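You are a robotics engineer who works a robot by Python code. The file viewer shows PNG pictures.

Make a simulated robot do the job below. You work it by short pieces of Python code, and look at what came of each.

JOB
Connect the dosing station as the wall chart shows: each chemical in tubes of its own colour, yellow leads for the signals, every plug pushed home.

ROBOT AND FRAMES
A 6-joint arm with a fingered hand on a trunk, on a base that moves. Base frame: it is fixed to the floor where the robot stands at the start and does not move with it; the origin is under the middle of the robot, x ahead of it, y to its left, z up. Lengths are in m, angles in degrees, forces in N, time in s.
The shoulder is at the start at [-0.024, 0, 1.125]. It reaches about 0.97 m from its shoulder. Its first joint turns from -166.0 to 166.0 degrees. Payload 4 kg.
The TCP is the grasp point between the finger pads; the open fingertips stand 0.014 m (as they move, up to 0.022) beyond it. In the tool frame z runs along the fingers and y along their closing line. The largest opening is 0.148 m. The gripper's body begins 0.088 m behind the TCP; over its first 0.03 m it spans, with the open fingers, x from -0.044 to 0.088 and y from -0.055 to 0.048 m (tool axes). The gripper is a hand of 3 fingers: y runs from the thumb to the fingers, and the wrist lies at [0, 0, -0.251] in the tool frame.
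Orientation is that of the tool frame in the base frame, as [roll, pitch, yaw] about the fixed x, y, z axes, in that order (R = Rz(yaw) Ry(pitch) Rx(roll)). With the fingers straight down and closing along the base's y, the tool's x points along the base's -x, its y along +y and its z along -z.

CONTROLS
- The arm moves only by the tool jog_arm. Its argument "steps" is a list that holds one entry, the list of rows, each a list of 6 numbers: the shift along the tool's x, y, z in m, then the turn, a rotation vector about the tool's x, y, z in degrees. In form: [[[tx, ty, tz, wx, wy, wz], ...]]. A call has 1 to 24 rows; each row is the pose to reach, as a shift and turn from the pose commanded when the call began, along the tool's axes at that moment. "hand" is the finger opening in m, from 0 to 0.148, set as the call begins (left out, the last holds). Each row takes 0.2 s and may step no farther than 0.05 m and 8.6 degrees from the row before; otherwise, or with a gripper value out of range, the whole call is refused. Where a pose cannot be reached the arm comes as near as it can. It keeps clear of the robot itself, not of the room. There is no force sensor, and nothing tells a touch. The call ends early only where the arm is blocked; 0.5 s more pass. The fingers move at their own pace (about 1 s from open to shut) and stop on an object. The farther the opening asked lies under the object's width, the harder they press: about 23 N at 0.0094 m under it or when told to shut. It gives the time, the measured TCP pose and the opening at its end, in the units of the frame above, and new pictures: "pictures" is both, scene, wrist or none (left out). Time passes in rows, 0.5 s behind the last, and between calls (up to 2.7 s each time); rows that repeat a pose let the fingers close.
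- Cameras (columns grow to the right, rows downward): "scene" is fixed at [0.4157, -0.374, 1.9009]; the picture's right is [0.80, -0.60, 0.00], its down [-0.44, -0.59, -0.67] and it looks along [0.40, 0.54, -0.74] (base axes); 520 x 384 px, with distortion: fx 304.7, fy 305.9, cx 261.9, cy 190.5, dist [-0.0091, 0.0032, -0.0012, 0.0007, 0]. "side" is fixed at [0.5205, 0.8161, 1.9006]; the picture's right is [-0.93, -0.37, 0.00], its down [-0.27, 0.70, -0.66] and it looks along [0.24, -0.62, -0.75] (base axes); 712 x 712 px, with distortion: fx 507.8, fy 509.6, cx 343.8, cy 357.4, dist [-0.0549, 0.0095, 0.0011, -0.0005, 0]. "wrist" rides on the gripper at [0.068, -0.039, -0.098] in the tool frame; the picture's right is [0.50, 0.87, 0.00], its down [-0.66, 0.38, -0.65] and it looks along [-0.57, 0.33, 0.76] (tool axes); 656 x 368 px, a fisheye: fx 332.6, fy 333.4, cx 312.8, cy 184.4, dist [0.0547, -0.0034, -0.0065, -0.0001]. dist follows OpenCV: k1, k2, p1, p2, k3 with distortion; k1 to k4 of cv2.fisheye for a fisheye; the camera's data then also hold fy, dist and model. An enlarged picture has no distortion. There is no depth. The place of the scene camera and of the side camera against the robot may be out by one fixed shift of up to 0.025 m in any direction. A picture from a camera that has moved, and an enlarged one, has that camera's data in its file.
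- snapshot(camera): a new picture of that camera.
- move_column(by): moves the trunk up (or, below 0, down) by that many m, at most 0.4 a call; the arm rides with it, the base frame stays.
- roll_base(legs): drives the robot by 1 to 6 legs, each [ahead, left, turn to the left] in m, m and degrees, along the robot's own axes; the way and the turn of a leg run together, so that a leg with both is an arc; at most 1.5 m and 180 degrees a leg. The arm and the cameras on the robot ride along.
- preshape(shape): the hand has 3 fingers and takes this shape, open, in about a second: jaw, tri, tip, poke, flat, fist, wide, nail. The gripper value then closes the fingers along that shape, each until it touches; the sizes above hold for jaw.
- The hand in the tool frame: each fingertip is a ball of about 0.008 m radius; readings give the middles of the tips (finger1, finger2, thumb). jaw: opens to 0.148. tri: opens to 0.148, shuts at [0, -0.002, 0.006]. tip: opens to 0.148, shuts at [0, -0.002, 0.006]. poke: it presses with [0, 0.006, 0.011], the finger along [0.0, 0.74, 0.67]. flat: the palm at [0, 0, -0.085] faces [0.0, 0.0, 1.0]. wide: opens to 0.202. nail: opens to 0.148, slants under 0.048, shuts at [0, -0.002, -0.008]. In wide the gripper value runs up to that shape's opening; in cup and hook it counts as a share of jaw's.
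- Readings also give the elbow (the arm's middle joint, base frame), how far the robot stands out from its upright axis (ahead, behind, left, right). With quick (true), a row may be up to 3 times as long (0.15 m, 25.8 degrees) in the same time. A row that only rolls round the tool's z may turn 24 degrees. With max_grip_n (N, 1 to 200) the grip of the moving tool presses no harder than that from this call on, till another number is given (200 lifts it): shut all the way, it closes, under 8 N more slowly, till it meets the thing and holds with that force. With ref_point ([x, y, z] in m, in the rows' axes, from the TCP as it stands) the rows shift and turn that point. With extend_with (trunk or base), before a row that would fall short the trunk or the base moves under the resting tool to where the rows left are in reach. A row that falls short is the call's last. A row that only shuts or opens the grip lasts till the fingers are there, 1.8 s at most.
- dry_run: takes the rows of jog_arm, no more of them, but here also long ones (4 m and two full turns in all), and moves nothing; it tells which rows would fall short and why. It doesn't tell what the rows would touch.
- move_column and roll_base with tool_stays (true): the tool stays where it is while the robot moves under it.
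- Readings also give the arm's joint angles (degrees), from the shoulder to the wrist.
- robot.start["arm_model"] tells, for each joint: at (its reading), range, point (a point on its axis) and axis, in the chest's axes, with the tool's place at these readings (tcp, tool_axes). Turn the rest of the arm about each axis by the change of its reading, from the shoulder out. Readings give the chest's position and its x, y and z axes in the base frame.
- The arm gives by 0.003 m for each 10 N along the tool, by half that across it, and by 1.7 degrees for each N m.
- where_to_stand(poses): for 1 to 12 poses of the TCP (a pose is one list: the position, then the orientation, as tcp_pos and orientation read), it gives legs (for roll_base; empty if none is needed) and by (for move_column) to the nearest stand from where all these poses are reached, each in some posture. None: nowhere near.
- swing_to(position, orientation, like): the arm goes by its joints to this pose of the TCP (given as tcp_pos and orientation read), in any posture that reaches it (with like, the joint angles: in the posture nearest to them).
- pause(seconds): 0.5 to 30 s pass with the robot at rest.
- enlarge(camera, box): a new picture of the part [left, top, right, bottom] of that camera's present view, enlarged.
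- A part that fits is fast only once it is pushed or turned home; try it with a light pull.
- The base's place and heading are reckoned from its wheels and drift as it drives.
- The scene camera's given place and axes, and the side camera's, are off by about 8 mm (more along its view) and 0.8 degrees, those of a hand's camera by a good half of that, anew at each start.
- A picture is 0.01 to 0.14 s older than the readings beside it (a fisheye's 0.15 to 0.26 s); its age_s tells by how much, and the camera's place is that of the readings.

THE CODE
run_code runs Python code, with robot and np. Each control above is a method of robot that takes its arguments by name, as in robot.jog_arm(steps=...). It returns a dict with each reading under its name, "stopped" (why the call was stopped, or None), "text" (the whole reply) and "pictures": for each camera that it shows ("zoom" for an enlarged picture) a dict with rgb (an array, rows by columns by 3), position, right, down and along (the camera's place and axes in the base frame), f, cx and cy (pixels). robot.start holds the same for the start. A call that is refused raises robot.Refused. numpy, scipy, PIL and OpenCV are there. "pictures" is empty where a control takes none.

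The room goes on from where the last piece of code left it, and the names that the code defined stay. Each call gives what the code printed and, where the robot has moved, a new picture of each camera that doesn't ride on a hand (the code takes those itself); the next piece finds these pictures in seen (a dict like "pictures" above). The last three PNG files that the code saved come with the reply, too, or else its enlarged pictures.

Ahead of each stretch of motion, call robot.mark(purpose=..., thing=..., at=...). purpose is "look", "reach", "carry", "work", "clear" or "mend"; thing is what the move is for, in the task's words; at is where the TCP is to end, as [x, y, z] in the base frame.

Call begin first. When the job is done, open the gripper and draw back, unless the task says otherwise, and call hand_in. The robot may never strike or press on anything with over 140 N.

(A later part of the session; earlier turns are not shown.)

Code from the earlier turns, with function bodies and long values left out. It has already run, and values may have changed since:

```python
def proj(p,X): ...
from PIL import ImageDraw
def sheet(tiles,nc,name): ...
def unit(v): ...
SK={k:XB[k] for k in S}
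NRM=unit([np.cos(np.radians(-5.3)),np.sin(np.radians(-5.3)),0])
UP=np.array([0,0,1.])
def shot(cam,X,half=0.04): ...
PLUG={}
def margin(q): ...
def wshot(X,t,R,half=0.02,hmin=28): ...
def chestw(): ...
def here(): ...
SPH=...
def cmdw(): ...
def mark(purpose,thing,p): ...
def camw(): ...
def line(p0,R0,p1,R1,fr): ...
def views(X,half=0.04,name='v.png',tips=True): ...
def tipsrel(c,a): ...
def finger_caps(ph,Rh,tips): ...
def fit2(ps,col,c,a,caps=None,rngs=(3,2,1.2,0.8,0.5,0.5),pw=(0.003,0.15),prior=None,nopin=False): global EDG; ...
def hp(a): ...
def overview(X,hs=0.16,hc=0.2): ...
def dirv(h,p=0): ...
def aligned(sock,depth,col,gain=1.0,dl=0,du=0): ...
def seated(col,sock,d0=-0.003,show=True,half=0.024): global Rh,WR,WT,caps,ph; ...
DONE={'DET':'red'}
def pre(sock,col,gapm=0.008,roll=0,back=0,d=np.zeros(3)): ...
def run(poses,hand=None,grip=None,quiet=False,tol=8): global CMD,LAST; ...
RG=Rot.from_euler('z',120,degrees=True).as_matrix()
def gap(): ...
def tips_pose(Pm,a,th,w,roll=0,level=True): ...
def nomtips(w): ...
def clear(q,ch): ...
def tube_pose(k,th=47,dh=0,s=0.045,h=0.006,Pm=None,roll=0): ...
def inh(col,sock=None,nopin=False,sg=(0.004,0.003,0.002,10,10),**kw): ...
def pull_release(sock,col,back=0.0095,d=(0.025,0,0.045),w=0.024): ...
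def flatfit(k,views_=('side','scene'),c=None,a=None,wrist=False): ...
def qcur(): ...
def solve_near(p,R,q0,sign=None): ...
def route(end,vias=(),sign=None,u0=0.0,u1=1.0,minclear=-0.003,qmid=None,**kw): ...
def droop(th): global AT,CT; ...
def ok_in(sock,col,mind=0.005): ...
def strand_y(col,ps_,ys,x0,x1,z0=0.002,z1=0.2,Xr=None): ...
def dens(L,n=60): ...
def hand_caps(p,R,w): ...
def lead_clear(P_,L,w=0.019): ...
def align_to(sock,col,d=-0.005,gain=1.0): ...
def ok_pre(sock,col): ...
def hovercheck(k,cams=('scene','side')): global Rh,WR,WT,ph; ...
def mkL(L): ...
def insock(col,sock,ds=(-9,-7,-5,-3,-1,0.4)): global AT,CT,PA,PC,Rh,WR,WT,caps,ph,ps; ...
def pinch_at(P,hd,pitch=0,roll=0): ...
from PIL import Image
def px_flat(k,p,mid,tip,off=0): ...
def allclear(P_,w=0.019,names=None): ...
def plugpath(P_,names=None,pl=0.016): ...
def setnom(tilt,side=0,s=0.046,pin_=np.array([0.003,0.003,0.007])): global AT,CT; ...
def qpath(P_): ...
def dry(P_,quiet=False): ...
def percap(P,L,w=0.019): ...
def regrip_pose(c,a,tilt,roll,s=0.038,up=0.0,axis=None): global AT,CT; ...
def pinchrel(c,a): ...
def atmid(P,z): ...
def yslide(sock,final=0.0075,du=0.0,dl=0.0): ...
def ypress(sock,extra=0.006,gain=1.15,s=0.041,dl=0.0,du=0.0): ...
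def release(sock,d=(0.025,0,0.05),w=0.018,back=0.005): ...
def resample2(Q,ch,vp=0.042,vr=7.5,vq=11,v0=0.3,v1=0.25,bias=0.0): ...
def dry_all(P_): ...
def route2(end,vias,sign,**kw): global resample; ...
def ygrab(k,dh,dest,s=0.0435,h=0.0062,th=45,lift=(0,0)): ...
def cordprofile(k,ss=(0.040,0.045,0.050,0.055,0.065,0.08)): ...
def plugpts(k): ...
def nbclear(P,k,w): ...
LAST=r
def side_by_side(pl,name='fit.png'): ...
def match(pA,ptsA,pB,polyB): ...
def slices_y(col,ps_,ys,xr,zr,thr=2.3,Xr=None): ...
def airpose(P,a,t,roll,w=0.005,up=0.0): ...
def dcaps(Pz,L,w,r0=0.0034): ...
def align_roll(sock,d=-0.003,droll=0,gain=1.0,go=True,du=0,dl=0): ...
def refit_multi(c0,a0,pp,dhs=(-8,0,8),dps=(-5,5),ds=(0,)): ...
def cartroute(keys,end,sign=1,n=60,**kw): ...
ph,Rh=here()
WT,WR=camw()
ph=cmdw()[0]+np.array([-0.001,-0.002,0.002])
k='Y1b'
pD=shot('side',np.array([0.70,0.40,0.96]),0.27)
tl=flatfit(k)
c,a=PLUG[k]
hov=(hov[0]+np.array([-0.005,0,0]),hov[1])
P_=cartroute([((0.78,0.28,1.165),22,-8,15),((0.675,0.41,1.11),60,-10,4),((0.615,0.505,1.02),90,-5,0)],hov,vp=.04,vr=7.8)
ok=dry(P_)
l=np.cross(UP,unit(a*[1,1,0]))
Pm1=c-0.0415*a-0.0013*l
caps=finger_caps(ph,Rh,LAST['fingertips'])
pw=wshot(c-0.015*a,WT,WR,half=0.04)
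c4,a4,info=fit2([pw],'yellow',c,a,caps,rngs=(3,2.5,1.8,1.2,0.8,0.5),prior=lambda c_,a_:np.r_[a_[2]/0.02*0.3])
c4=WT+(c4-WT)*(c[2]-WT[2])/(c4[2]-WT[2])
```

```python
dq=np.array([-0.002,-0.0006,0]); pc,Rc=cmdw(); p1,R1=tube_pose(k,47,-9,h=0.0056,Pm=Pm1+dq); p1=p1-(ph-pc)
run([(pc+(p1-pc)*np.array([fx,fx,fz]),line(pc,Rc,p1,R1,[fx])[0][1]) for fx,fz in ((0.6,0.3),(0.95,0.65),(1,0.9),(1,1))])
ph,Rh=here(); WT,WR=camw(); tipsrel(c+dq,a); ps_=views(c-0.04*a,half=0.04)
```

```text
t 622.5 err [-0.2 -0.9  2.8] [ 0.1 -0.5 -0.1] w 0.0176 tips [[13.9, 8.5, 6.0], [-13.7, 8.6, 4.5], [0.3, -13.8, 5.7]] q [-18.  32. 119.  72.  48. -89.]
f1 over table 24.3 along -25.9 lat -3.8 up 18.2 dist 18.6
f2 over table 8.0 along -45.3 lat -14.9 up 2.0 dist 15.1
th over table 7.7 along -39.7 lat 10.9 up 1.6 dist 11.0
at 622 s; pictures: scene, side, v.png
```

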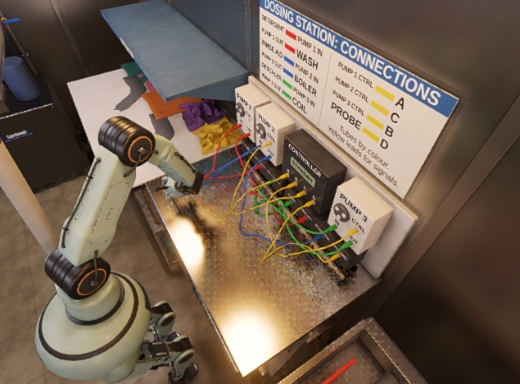

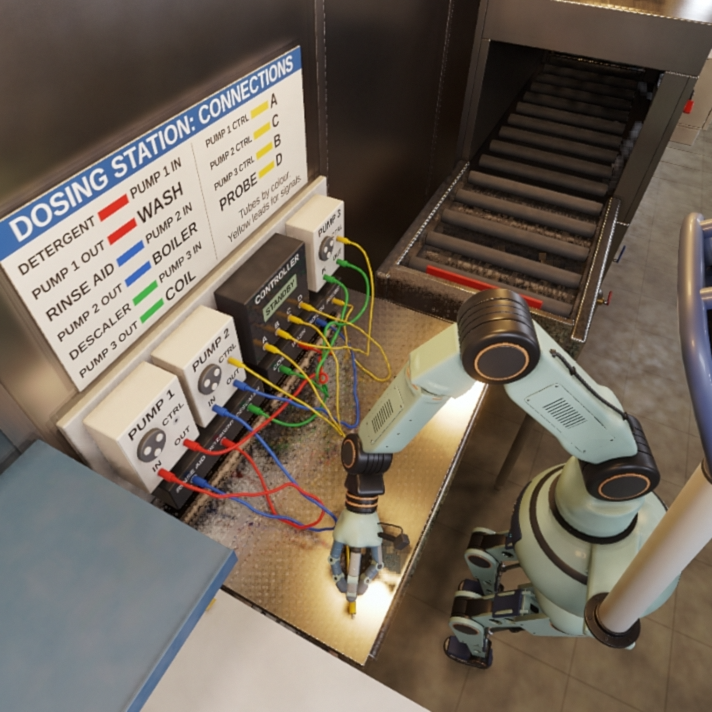

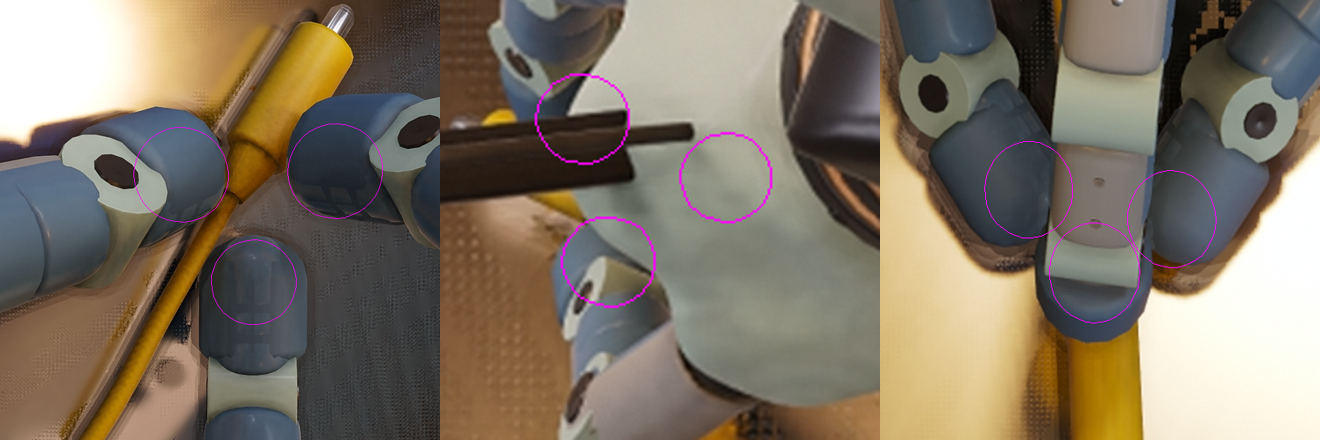

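```python
pc,Rc=cmdw(); run([(pc-UP*0.001,Rc)]*3,hand=0.0,grip=10); print('gap',round(gap(),1))
AT=(Rc@RG).T@a; CT=np.array([0,0.005,0.006])+0.043*AT
p,R=cmdw(); mark('carry','yellow lead plug to PUMP 1 CTRL',SK['P1CTRL']-NRM*0.07)
run([(p+np.array([-0.05*z,-0.35*z,z]),R) for z in (0.005,0.012,0.023)]); print('gap',round(gap(),1))
inh('yellow',use=(0,2))
```

```text
t 623.6 err [ 1.1 -2.2  3.5] [ 0.1 -0.3  0.1] w 0.0 tips [[6.8, 5.4, 5.6], [-5.7, 4.6, 7.0], [-0.1, -5.9, 6.5]] q [-18.  32. 119.  72.  48. -90.]
gap 11.9
t 624.7 err [-0.1 -1.2  1. ] [-0.  -0.6 -0.5] w 0.0 tips [[5.9, 4.6, 7.6], [-6.3, 5.5, 6.8], [-0.1, -5.9, 6.5]] q [-17.  28. 120.  70.  48. -87.]
gap 13.0
t 624.7 w 0.0 gap 13.0 tilt 51.6 side 1.2 | (along,left,up) R,L,top [[-44.4, -7.1, 4.2], [-45.2, 5.9, 4.2], [-37.7, -0.0, 11.7]] [(102, 0.77), (125, 0.98)] socks 0 [0.6092 0.568  0.9147] heading 102.8 pitch -4.8
at 625 s; pictures: scene, side, fit.png
```

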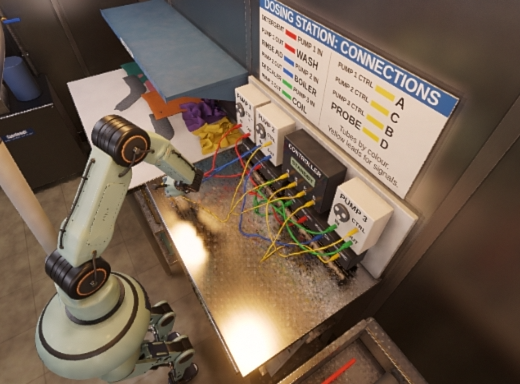

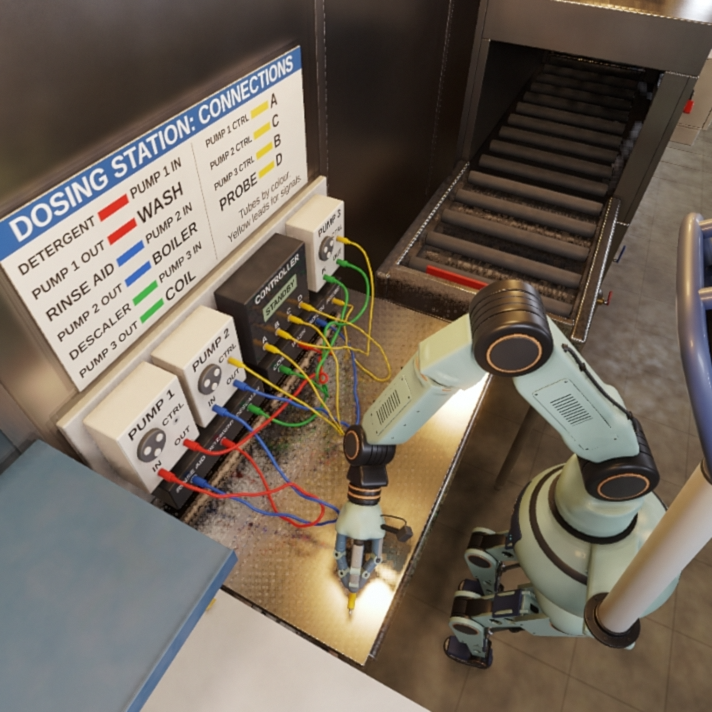

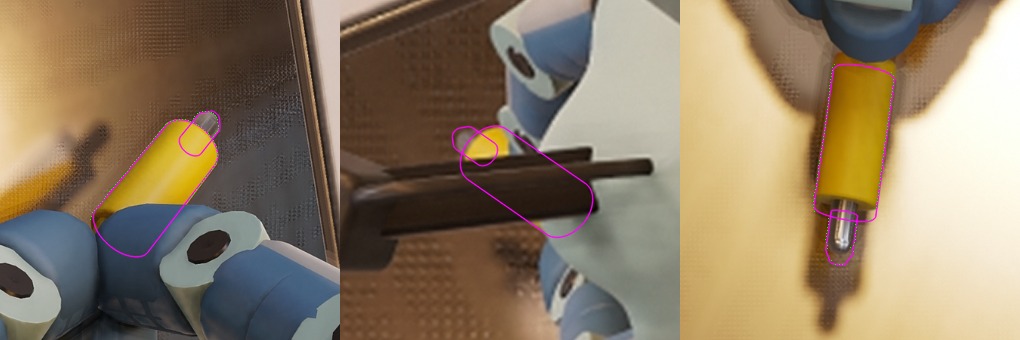

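```python
droop(52); ph=cmdw()[0]+np.array([-0.001,-0.002,0.002])
for roll in (-5,0,6):
    end=pre('P1CTRL','yellow',gapm=0.012,roll=roll,d=UP*0.001); q=solve_near(*end,qcur(),1); print(roll,end[0].round(4),np.degrees(q).round(),clear(q,chestw()))
end=pre('P1CTRL','yellow',gapm=0.012,roll=4,d=UP*0.001)
P_=cartroute([((0.612,0.48,0.995),88,-6,0),((0.64,0.395,1.075),66,-10,0),((0.725,0.38,1.14),36,-22,0),((0.825,0.425,1.168),10,-20,2)],end,vp=.03,vr=7.5)
allclear(P_,0.002,('B1','R1','Y4','R2')); plugpath(P_,pl=0.009); ok=dry(P_); print(ok)
```

```text
-5 [0.9212 0.4616 1.1519] [-31.  23.  87. -65.  36. 137.] (np.float64(0.030499021079162848), 'shelf8')
0 [0.9212 0.4607 1.152 ] [-30.  21.  89. -65.  32. 140.] (np.float64(0.0411989014590657), 'shelf8')
6 [0.9211 0.4596 1.152 ] [-28.  20.  92. -65.  26. 145.] (np.float64(0.05523451850718972), 'shelf8')
rows 28 min clear 0.05 shelf8 at 27 margin 12 min|q6| 28 end q [-29.  20.  91. -65.  28. 143.]
[70 47 -85] [73 44 -75] [65 42 -57] [48 35 -25] [28 34 7] [9 37 39] [-6 39 71] [-30 31 103] [-55 27 132] [-64 28 143]
R2: 156/10 179/10 193/9 199/9 193/5 186/5 179/5 175/5 171/5 167/4 159/4 152/4 144/3 135/3 126/3 118/3 110/3 103/3 96/3 87/3 79/3 73/3 68/3 65/3 62/3 59/3 58/3 57/3
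B1: -1/9 9/5 12/5 25/4 37/3 51/3 69/3 81/3 89/6 95/6 101/6 106/3 108/3 110/3 110/3 109/3 108/3 107/3 106/3 103/3 100/3 98/3 94/4 91/4 89/4 88/4 88/4 87/4
R1: 25/9 43/9 43/5 51/5 60/4 68/3 76/3 80/3 82/3 83/3 85/3 88/3 91/6 93/6 96/6 99/6 101/6 103/6 106/6 106/6 105/6 102/6 95/6 89/6 84/6 81/6 79/6 77/6
Y4: 136/10 157/10 172/9 178/9 173/5 160/5 152/5 153/5 153/5 152/5 151/5 150/4 146/4 141/4 136/4 132/4 128/4 125/4 124/4 122/4 120/4 118/4 116/5 115/5 115/5 115/5 115/5 116/5
plug-to-tubes 109B1 93B1 75B1 63B1 55B1 46B1 46B1 56B1 58R1 60R1 61R1 64R1 68R1 73R1 78R1 84R1 84R2 77R2 72R2 69R2 71R2 72R2 71R2 71R2 71R2 70R2 69R2 68R2
every row is in reach
(True, 'every row is in reach')
at 625 s; pictures: scene, side
```

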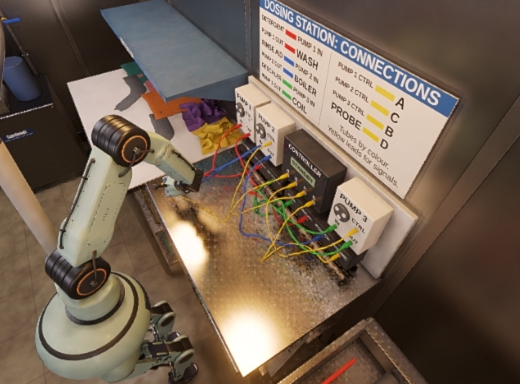

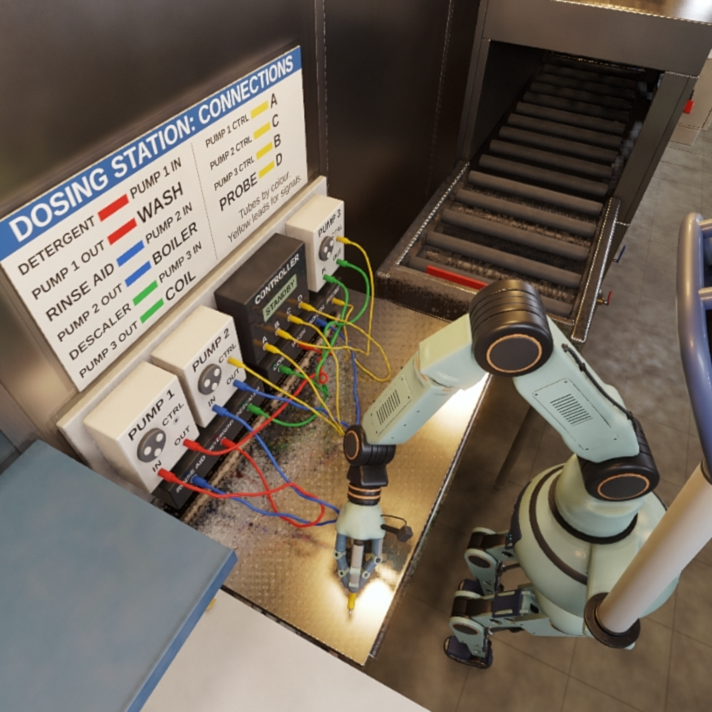

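```python
mark('carry','yellow lead plug to PUMP 1 CTRL',end[0]); run(P_[:14]); print(gap(),cmdw()[0])
overview(np.array([0.76,0.34,1.02]),0.2,0.24)
```

```text
t 628.6 err [ 0.5 -0.6  2. ] [ 0.  -0.5 -0.2] w 0.0 tips [[6.1, 4.1, 7.2], [-6.3, 5.5, 6.8], [-0.1, -5.9, 6.5]] q [-13.  -5. 117.  22.  34.  18.]
12.980369794424195 [0.7177 0.3801 1.1366]
at 629 s; pictures: scene, side, v.png
```

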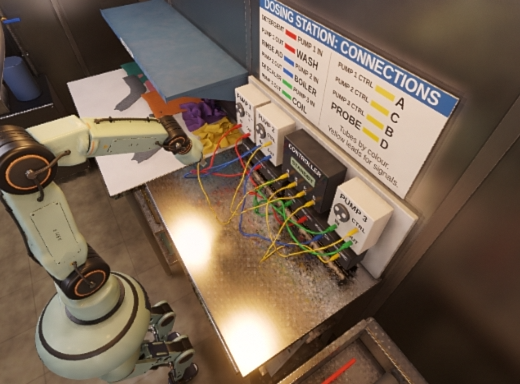

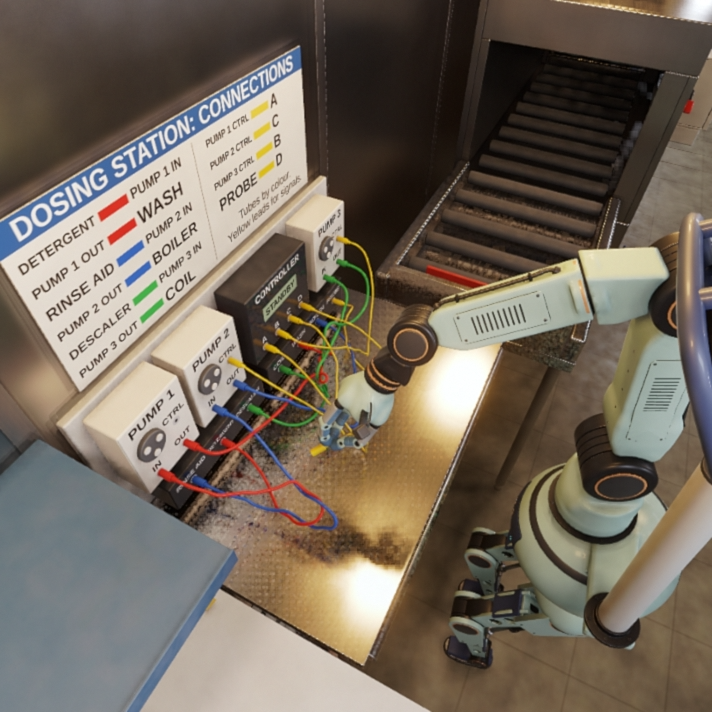

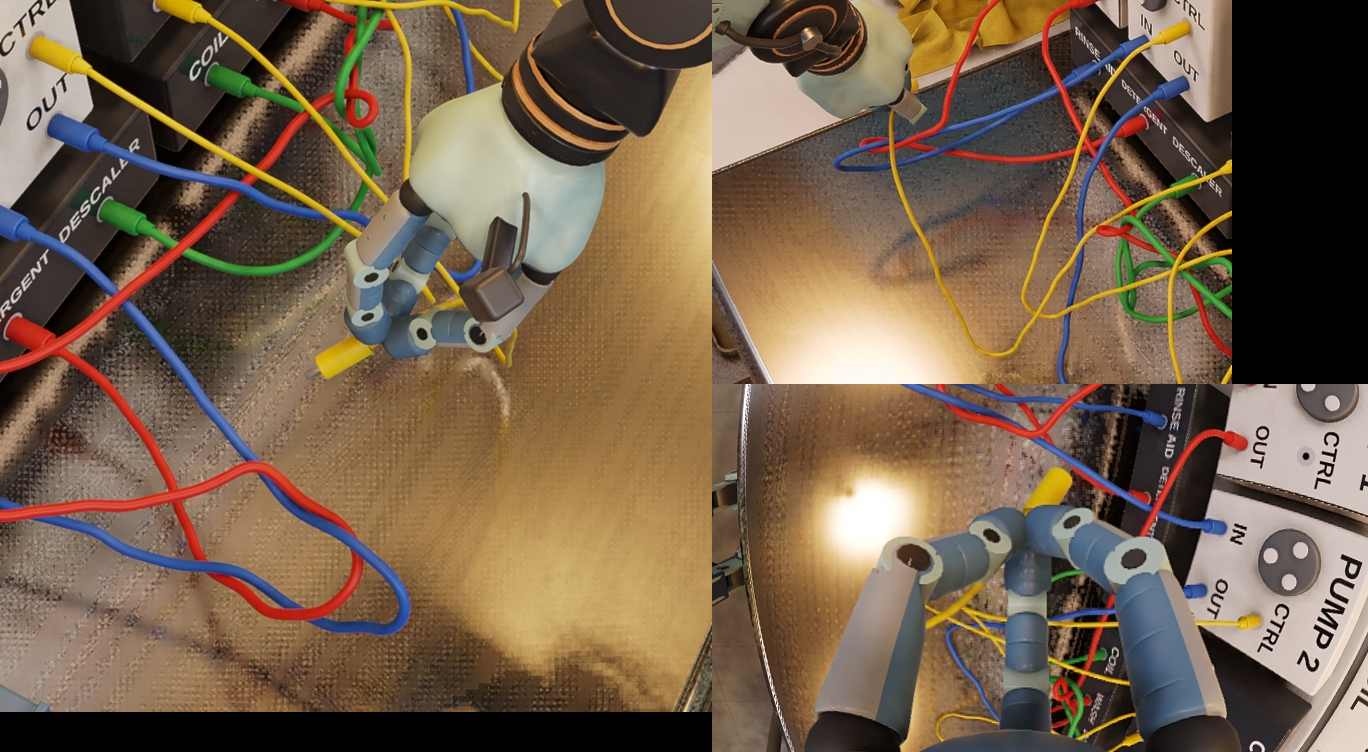

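```python
run(P_[14:]); print(gap())
inh('yellow',sock='P1CTRL',use=(0,1,2),sg=(0.004,0.004,0.004,12,12))
```

```text
t 631.8 err [ 0.1 -0.9  2.7] [ 0.1 -0.3  0.1] w 0.0 tips [[6.9, 3.1, 5.3], [-6.3, 5.5, 6.8], [0.1, -4.6, 5.3]] q [-29.  20.  91. -65.  28. 143.]
12.050726119201281
t 631.8 w 0.0 gap 12.1 tilt 57.7 side -7.0 | (along,left,up) R,L,top [[-45.4, -6.5, 2.9], [-45.0, 5.5, 4.2], [-40.2, 1.6, 12.4]] [(107, 0.78), (96, 0.93), (86, 1.0)] socks 1 [0.969  0.459  1.1426] heading 3.4 pitch -4.8
  tip (depth,left,up) [-11.82   6.95  -0.59] face [-20.76   5.58   0.17] yaw 8.7 pitch -4.8 hand-cmd [ 0.4 -2.6  3.6]
at 632 s; pictures: scene, side, fit.png
```

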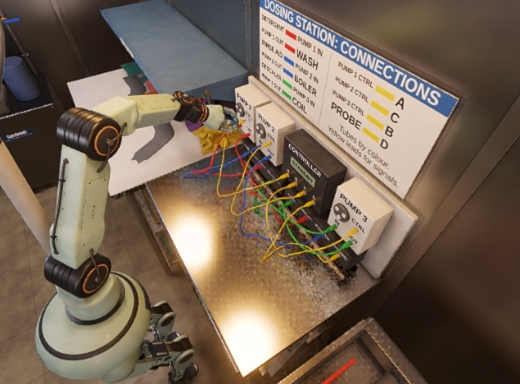

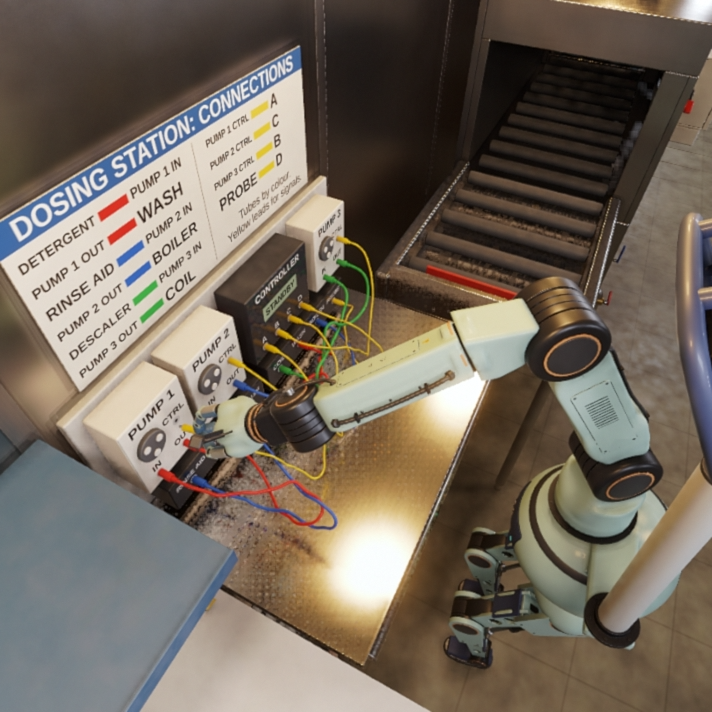

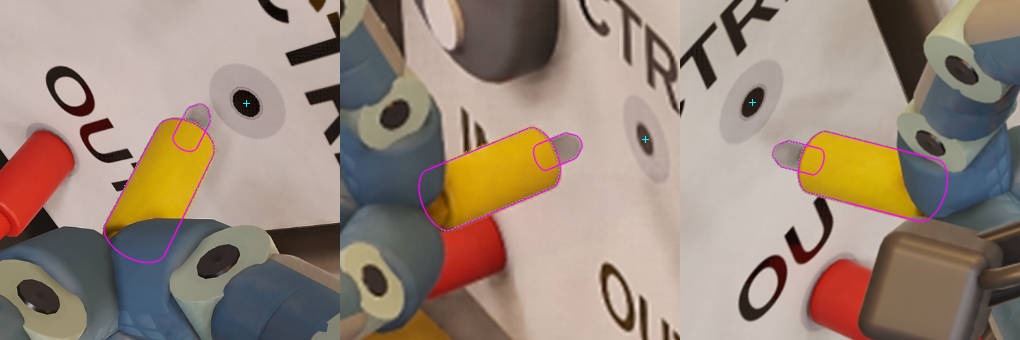

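```python
inh('yellow',sock='P1CTRL',use=(1,2),sg=(.002,.002,.002,5,5))
for dr in (0,4):
    align_roll('P1CTRL',droll=dr,go=False)
e=aligned('P1CTRL',0.018,'yellow'); q=solve_near(*e,qcur()); print(np.degrees(q).round(),margin(q),clear(q,chestw()),(e[0]-0.251*e[1][:,2]).round(3)); print(SPH)
```

```text
t 631.8 w 0.0 gap 12.1 tilt 58.1 side -7.3 | (along,left,up) R,L,top [[-45.5, -6.2, 2.7], [-44.9, 5.8, 3.9], [-40.2, 1.9, 12.2]] [(96, 0.97), (86, 1.0)] socks 1 [0.969  0.4591 1.1425] heading 3.8 pitch -5.1
  tip (depth,left,up) [-11.88   7.04  -0.69] face [-20.8    5.61   0.12] yaw 9.1 pitch -5.1 hand-cmd [ 0.4 -2.6  3.6]
[-32.  24.  89. -78.  38. 162.] (np.float64(0.03830924489223074), 'shelf8')
every row is in reach
10.372845683063288 (True, 'every row is in reach')
[-31.  23.  90. -78.  35. 165.] (np.float64(0.04722885005779741), 'shelf8')
every row is in reach
11.11540369656005 (True, 'every row is in reach')
[-31.  27.  84. -75.  37. 158.] 13.928191049597642 (np.float64(0.03290643228172305), 'panel0') [0.742 0.496 1.283]
[((0, 0, 0.004), 0.004), ((0.0, -0.04, -0.04), 0.012), ((0.035, 0.02, -0.04), 0.012), ((-0.035, 0.02, -0.04), 0.012), ((0, 0, -0.105), 0.05), ((0, 0, -0.15), 0.047), ((0, 0, -0.2), 0.05), ((0, 0, -0.251), 0.078), ((0.082, -0.047, -0.115), 0.028)]
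at 632 s; pictures: scene, side, fit.png
```

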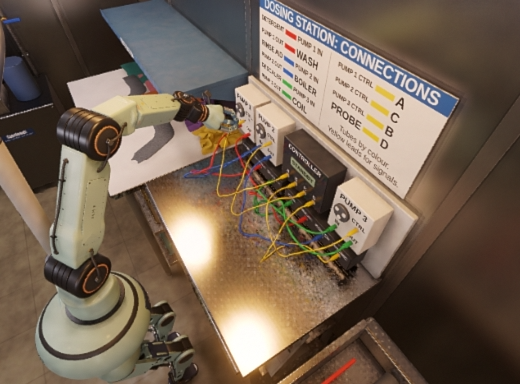

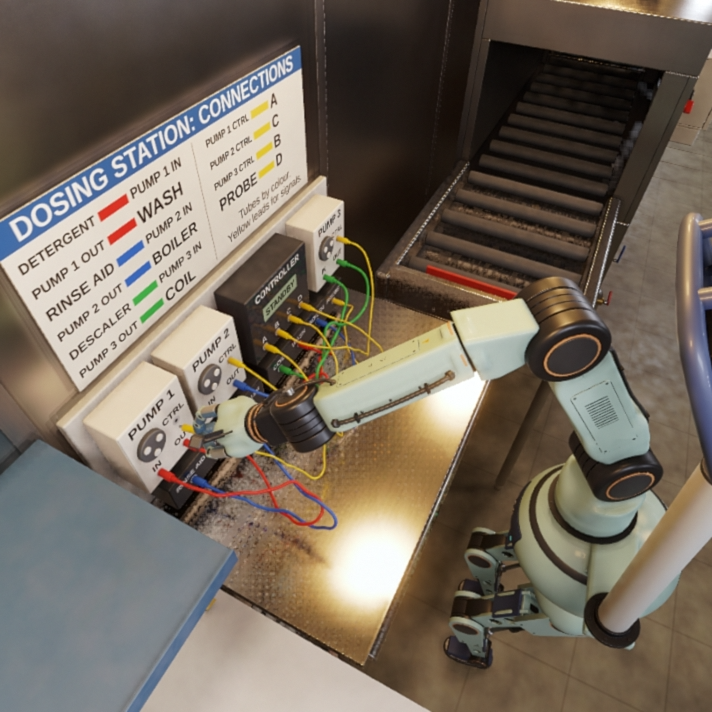

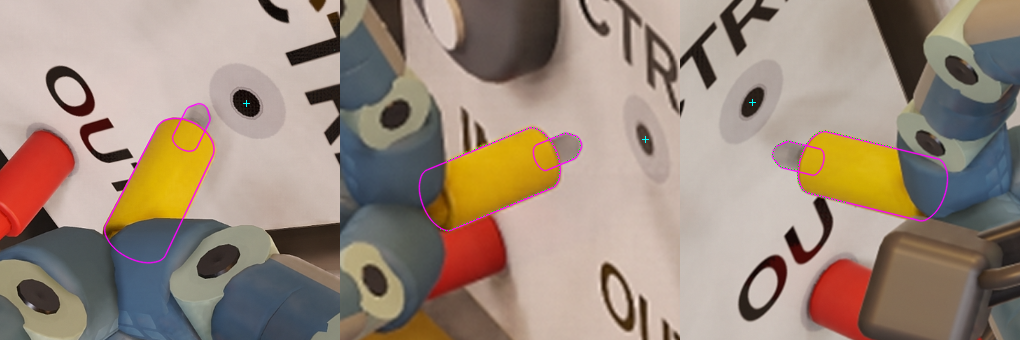

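```python
mark('carry','yellow lead plug to PUMP 1 CTRL',SK['P1CTRL']-NRM*0.057)
align_to('P1CTRL','yellow',d=-0.0035)
inh('yellow',sock='P1CTRL',use=(1,2),sg=(.002,.002,.002,5,5))
```

```text
[-32.  24.  89. -78.  38. 162.] (np.float64(0.0382632296979597), 'shelf8')
t 633.0 err [-0.6 -0.9  3.1] [-0.1 -0.5 -0. ] w 0.0 tips [[6.9, 3.1, 5.3], [-6.3, 5.5, 6.8], [0.1, -4.6, 5.3]] q [-32.  24.  89. -79.  38. 163.]
t 633.0 w 0.0 gap 12.1 tilt 57.4 side -7.4 | (along,left,up) R,L,top [[-45.2, -6.5, 2.6], [-44.7, 5.5, 3.8], [-39.9, 1.6, 12.0]] [(108, 0.93), (98, 1.0)] socks 1 [0.9754 0.4534 1.1433] heading -5.4 pitch 0.8
  tip (depth,left,up) [-4.76  0.55  0.98] face [-13.83   0.56   0.85] yaw -0.1 pitch 0.8 hand-cmd [-0.7 -2.1  3.6]
at 633 s; pictures: scene, side, fit.png
```

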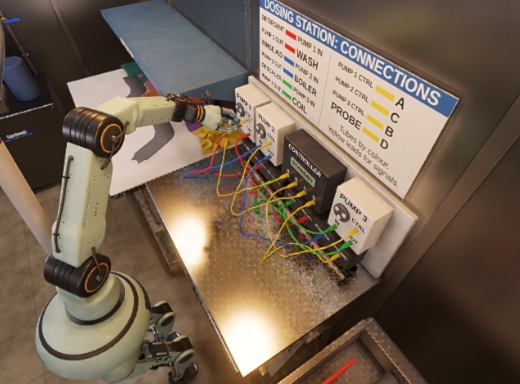

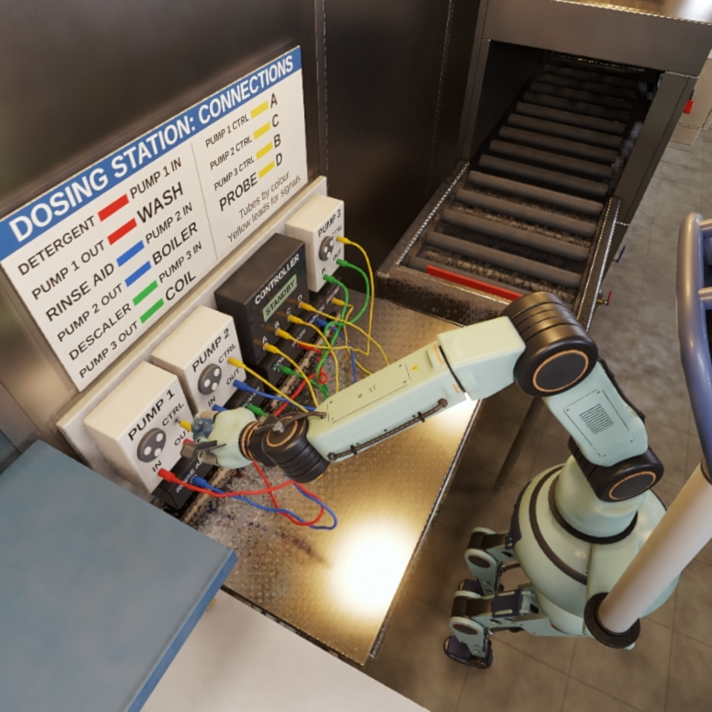

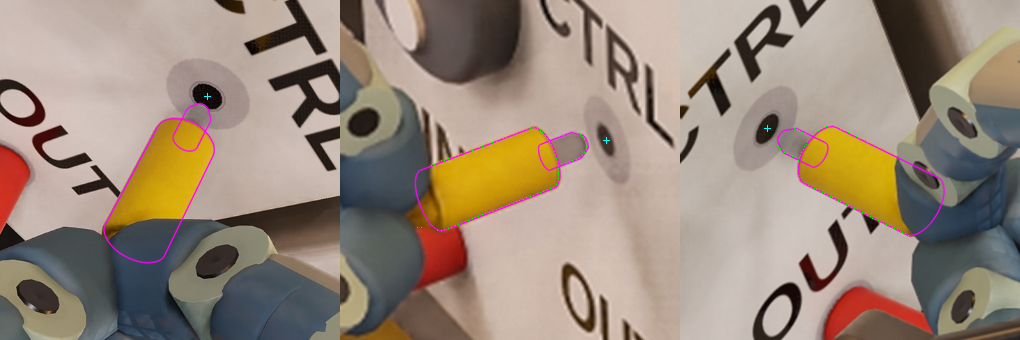

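```python
yslide('P1CTRL',final=0.0055)
insock('yellow','P1CTRL',ds=(-9,-7,-5,-3,-1))
```

```text
t 634.4 err [-3.9  0.2  3. ] [ 0.3 -0.4 -0.1] w 0.0 tips [[5.1, 2.8, 6.0], [-5.6, 5.1, 6.7], [0.1, -4.6, 5.3]] q [-32.  25.  87. -76.  37. 159.]
P1CTRL face [-6.57  0.08 -0.01] yaw -0.8 pitch 0.7 [(91, 0.97), (80, 0.99)] pinch behind face 45.1 gap 11.3 hand-cmd [-3.9 -0.2  3. ]
at 634 s; pictures: scene, side, fit.png
```

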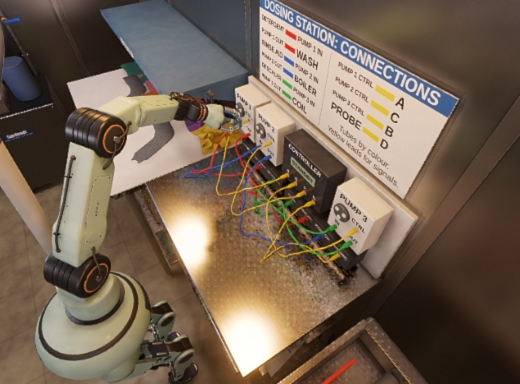

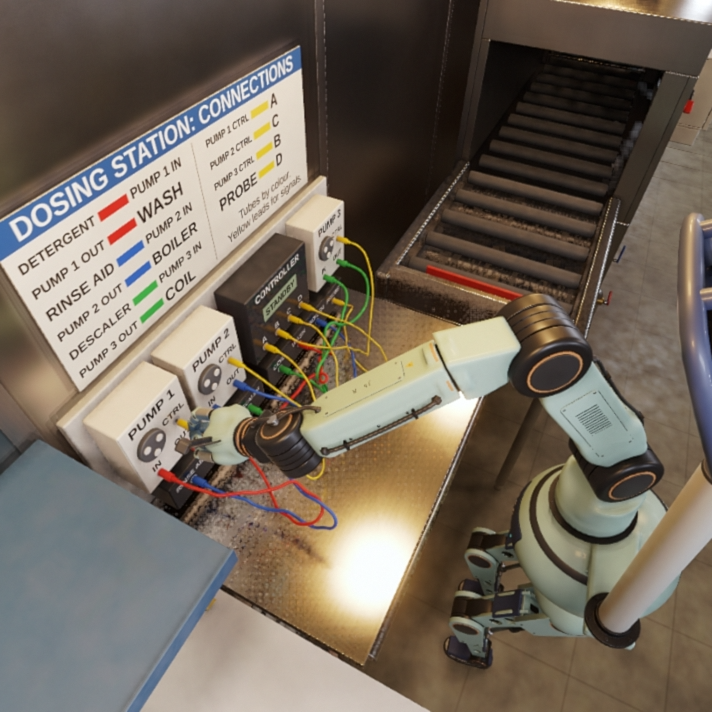

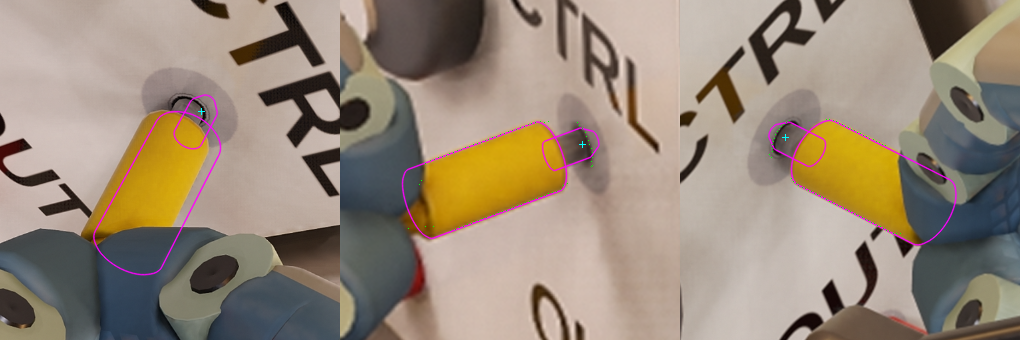

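```python
ypress('P1CTRL',extra=0.0075,gain=1,s=0.045,du=-0.0004)
insock('yellow','P1CTRL',ds=(-5,-3,-1,0.4))
```

```text
shift [14.1 -0.7  0.2]
t 635.7 err [-7.2 -0.4  5.7] [ 0.4 -0.3 -0.1] w 0.0 tips [[3.7, 2.9, 4.6], [-6.7, 3.8, 7.0], [0.1, -4.6, 5.3]] q [-31.  26.  84. -73.  37. 156.]
P1CTRL face [0.47 0.07 0.16] yaw -0.8 pitch -0.3 [(81, 1.0), (77, 1.0)] pinch behind face 41.6 gap 10.9 hand-cmd [-7.1 -1.   5.7]
at 636 s; pictures: scene, side, fit.png
```

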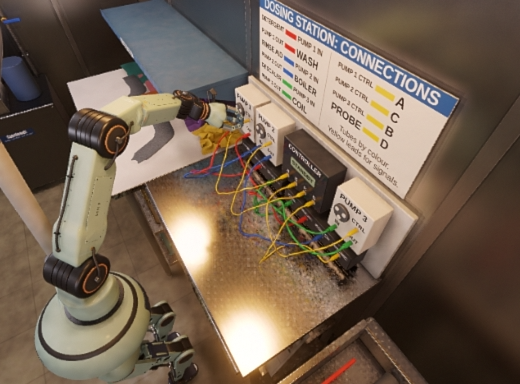

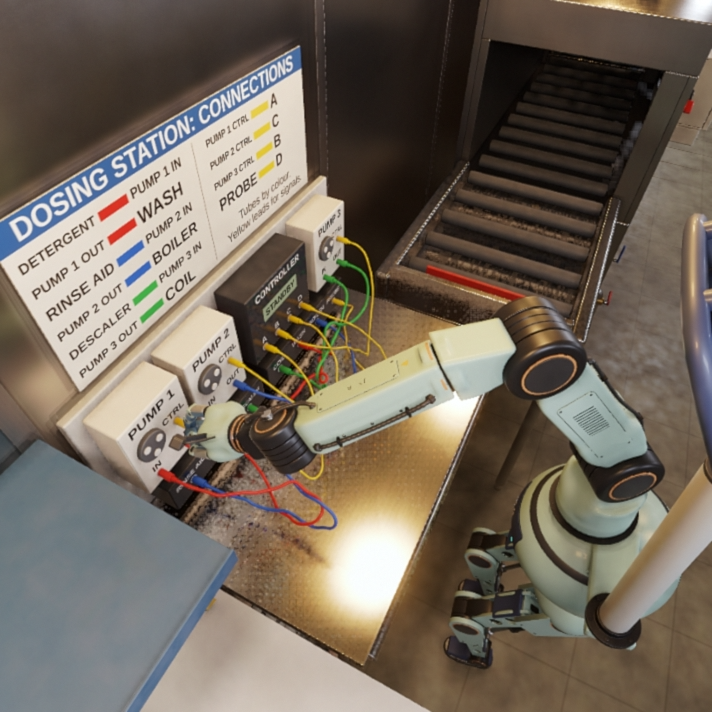

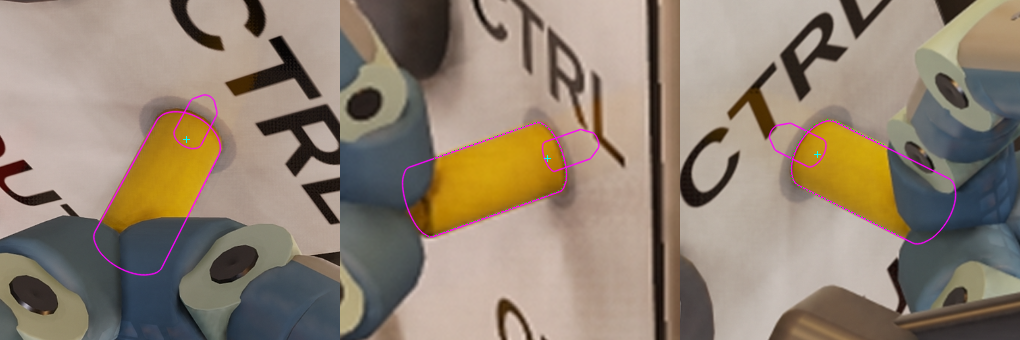

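```python
pull_release('P1CTRL','yellow',back=0.0085,d=(0.025,-0.012,0.045),w=0.018)
rest=tips_pose(np.array([0.70,0.37,1.21]),dirv(8),30,0.005)
P_=route(rest,[(0.82,0.42,1.21)],sign=1,u0=0.0,u1=0.9,vp=.042,vr=7.5,v0=0.6); allclear(P_,0.05,('Y4','B1','R1')); ok=dry(P_); print(ok); assert ok[0]
mark('clear','dosing station, all plugs in',rest[0]); run(P_,hand=0.05)
DONE['P1CTRL']=seated('yellow','P1CTRL',0)
```

```text
t 636.7 err [-0.4 -1.5  4. ] [ 0.4 -0.5 -0.2] w 0.0 tips [[3.7, 2.9, 4.6], [-6.7, 3.8, 7.0], [0.1, -4.6, 5.3]] q [-31.  25.  86. -75.  37. 158.]
t 638.8 err [ 0.9 -1.4  2.6] [-0.  -0.4 -0.2] w 0.0191 tips [[15.1, 7.8, 5.8], [-15.4, 9.4, 6.1], [-0.1, -16.9, 6.3]] q [-32.  19.  88. -70.  39. 152.]
rows 9 min clear 0.076 shelf8 at 0 margin 27 min|q6| 40 end q [-25. -12. 111. -16.  46.  84.]
(0.888 0.441 1.199 h-4 p-4 r2) (0.858 0.432 1.205 h-2 p-8 r-0) (0.833 0.424 1.209 h0 p-13 r-2) (0.809 0.416 1.211 h3 p-17 r-2) (0.785 0.407 1.213 h7 p-21 r-2) (0.758 0.396 1.215 h11 p-25 r-1) (0.731 0.384 1.217 h15 p-27 r-0) (0.712 0.375 1.218 h15 p-27 r0) (0.702 0.370 1.218 h15 p-27 r-0) (0.702 0.370 1.218 h15 p-27 r-0)
B1: 110/3 122/3 133/3 144/3 155/3 166/6 176/6 182/6 186/6
R1: 115/6 127/6 133/6 137/6 142/6 150/6 159/6 164/6 167/6
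Y4: 114/4 122/3 129/3 137/3 147/3 160/3 175/3 186/0 191/0
every row is in reach
(True, 'every row is in reach')
t 641.0 err [-2.9 -0.9  1.7] [ 0.4 -0.6 -0.1] w 0.0508 tips [[29.1, 15.8, 5.7], [-28.1, 16.1, 6.5], [0.5, -32.6, 5.7]] q [-26. -12. 111. -16.  46.  85.]
P1CTRL face [0.44 0.05 0.01] yaw -0.3 pitch 0.9 [(102, 0.85), (129, 0.81)]
at 641 s; pictures: scene, side, seat.png
```

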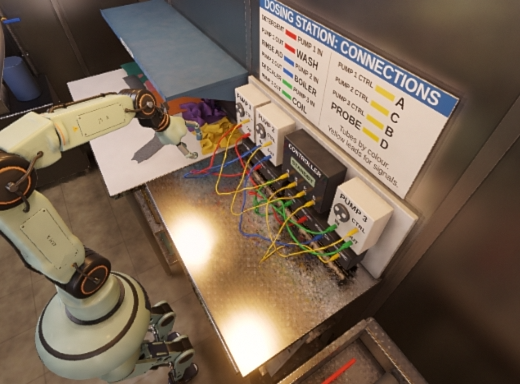

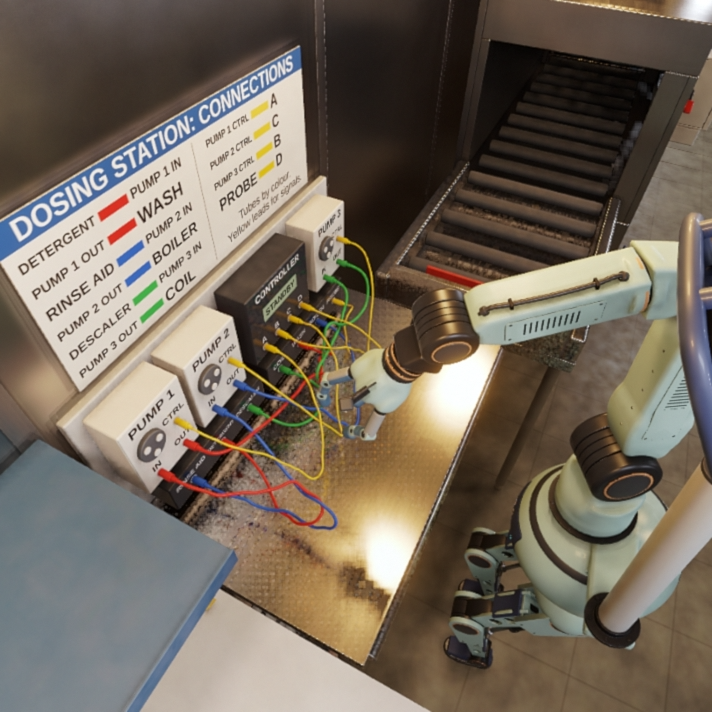

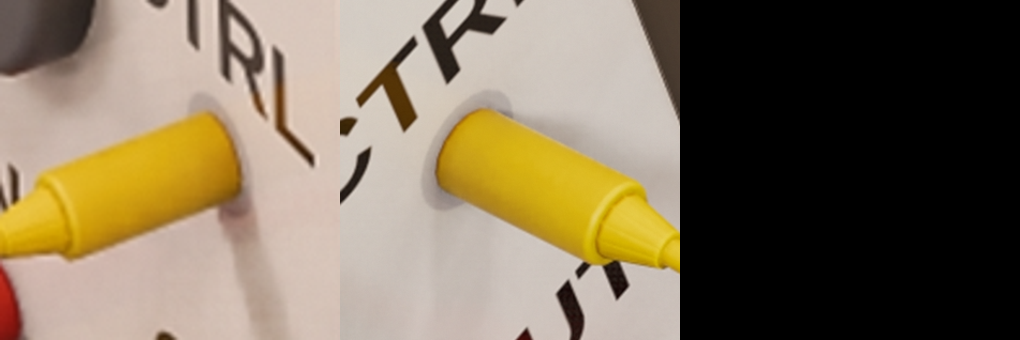

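```python
ALL=[('red',s) for s in ('DET','P1IN','P1OUT','WASH')]+[('blue',s) for s in ('RINSE','P2IN','P2OUT','BOILER')]+[('green',s) for s in ('DESC','P3IN','P3OUT','COIL')]+[('yellow',s) for s in ('P1CTRL','A','P2CTRL','C','P3CTRL','B','PROBE','D')]
T1=[];T2=[]
for col,s in ALL:
    try: seated(col,s,0,show=False)
    except Exception as e: print(s,'fit failed',e)
    for cam,T in (('side',T1),('scene',T2)):
        p=shot(cam,SK[s]-0.01*NRM,0.03); q=proj(p,SK[s]-0.008*NRM)[0]; h=0.024*p['f']/((SK[s]-p['position'])@p['along'])
        im=Image.fromarray(p['rgb']).crop((int(q[0]-h),int(q[1]-h),int(q[0]+h),int(q[1]+h))).resize((270,270),Image.BICUBIC); ImageDraw.Draw(im).text((4,4),s,fill=(0,255,255)); T.append(im)
sheet(T1,5,'all_side.png'); sheet(T2,5,'all_scene.png')
```

```text
DET face [0.15 0.34 0.04] yaw 0.3 pitch -0.4 [(86, 0.59), (107, 0.66)]
P1IN face [ 0.43  0.02 -0.08] yaw 0.1 pitch 0.6 [(95, 0.76), (137, 0.89)]
P1OUT face [ 0.22 -0.39 -0.02] yaw 2.4 pitch 0.4 [(102, 0.81), (135, 0.92)]
WASH face [ 0.29 -0.08  0.18] yaw -0.6 pitch -0.6 [(114, 0.54), (115, 0.9)]
RINSE face [0.16 0.05 0.19] yaw -0.1 pitch 0.9 [(85, 0.55), (123, 0.6)]
P2IN face [ 0.5  -0.04 -0.31] yaw -0.7 pitch 0.8 [(98, 0.55), (134, 0.63)]
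P2OUT face [ 0.5  -0.07  0.05] yaw 0.6 pitch 0.3 [(110, 0.65), (134, 0.64)]
BOILER face [0.26 0.04 0.11] yaw -0.3 pitch 0.1 [(113, 0.51), (122, 0.85)]
DESC face [0.32 0.02 0.1 ] yaw 0.3 pitch 1.7 [(98, 0.46), (128, 0.66)]
P3IN face [-0.15  0.41 -0.08] yaw -2.2 pitch 0.4 [(131, 0.68), (134, 0.84)]
P3OUT face [0.49 0.12 0.07] yaw -0.7 pitch 0.6 [(131, 0.73), (136, 0.8)]
COIL face [0.41 0.04 0.03] yaw 0.5 pitch 0.9 [(111, 0.55), (135, 0.78)]
P1CTRL face [0.44 0.05 0.01] yaw -0.3 pitch 0.9 [(102, 0.85), (129, 0.8)]
A face [0.48 0.12 0.03] yaw -1.0 pitch 2.3 [(105, 0.58), (112, 0.72)]
P2CTRL face [ 0.4   0.02 -0.13] yaw -0.3 pitch 3.1 [(110, 0.85), (121, 0.87)]
C face [0.44 0.05 0.12] yaw 0.2 pitch 1.7 [(109, 0.6), (119, 0.68)]
P3CTRL face [ 0.34  0.09 -0.04] yaw -1.0 pitch 1.4 [(125, 0.82), (129, 0.71)]
B face [ 0.3   0.16 -0.03] yaw -3.0 pitch 3.8 [(108, 0.58), (117, 0.68)]
PROBE face [ 0.48 -0.    0.17] yaw 1.4 pitch 1.6 [(114, 0.61), (132, 0.65)]
D face [0.39 0.08 0.13] yaw -1.0 pitch 1.3 [(107, 0.64), (121, 0.73)]
at 641 s; pictures: all_side.png, all_scene.png
```

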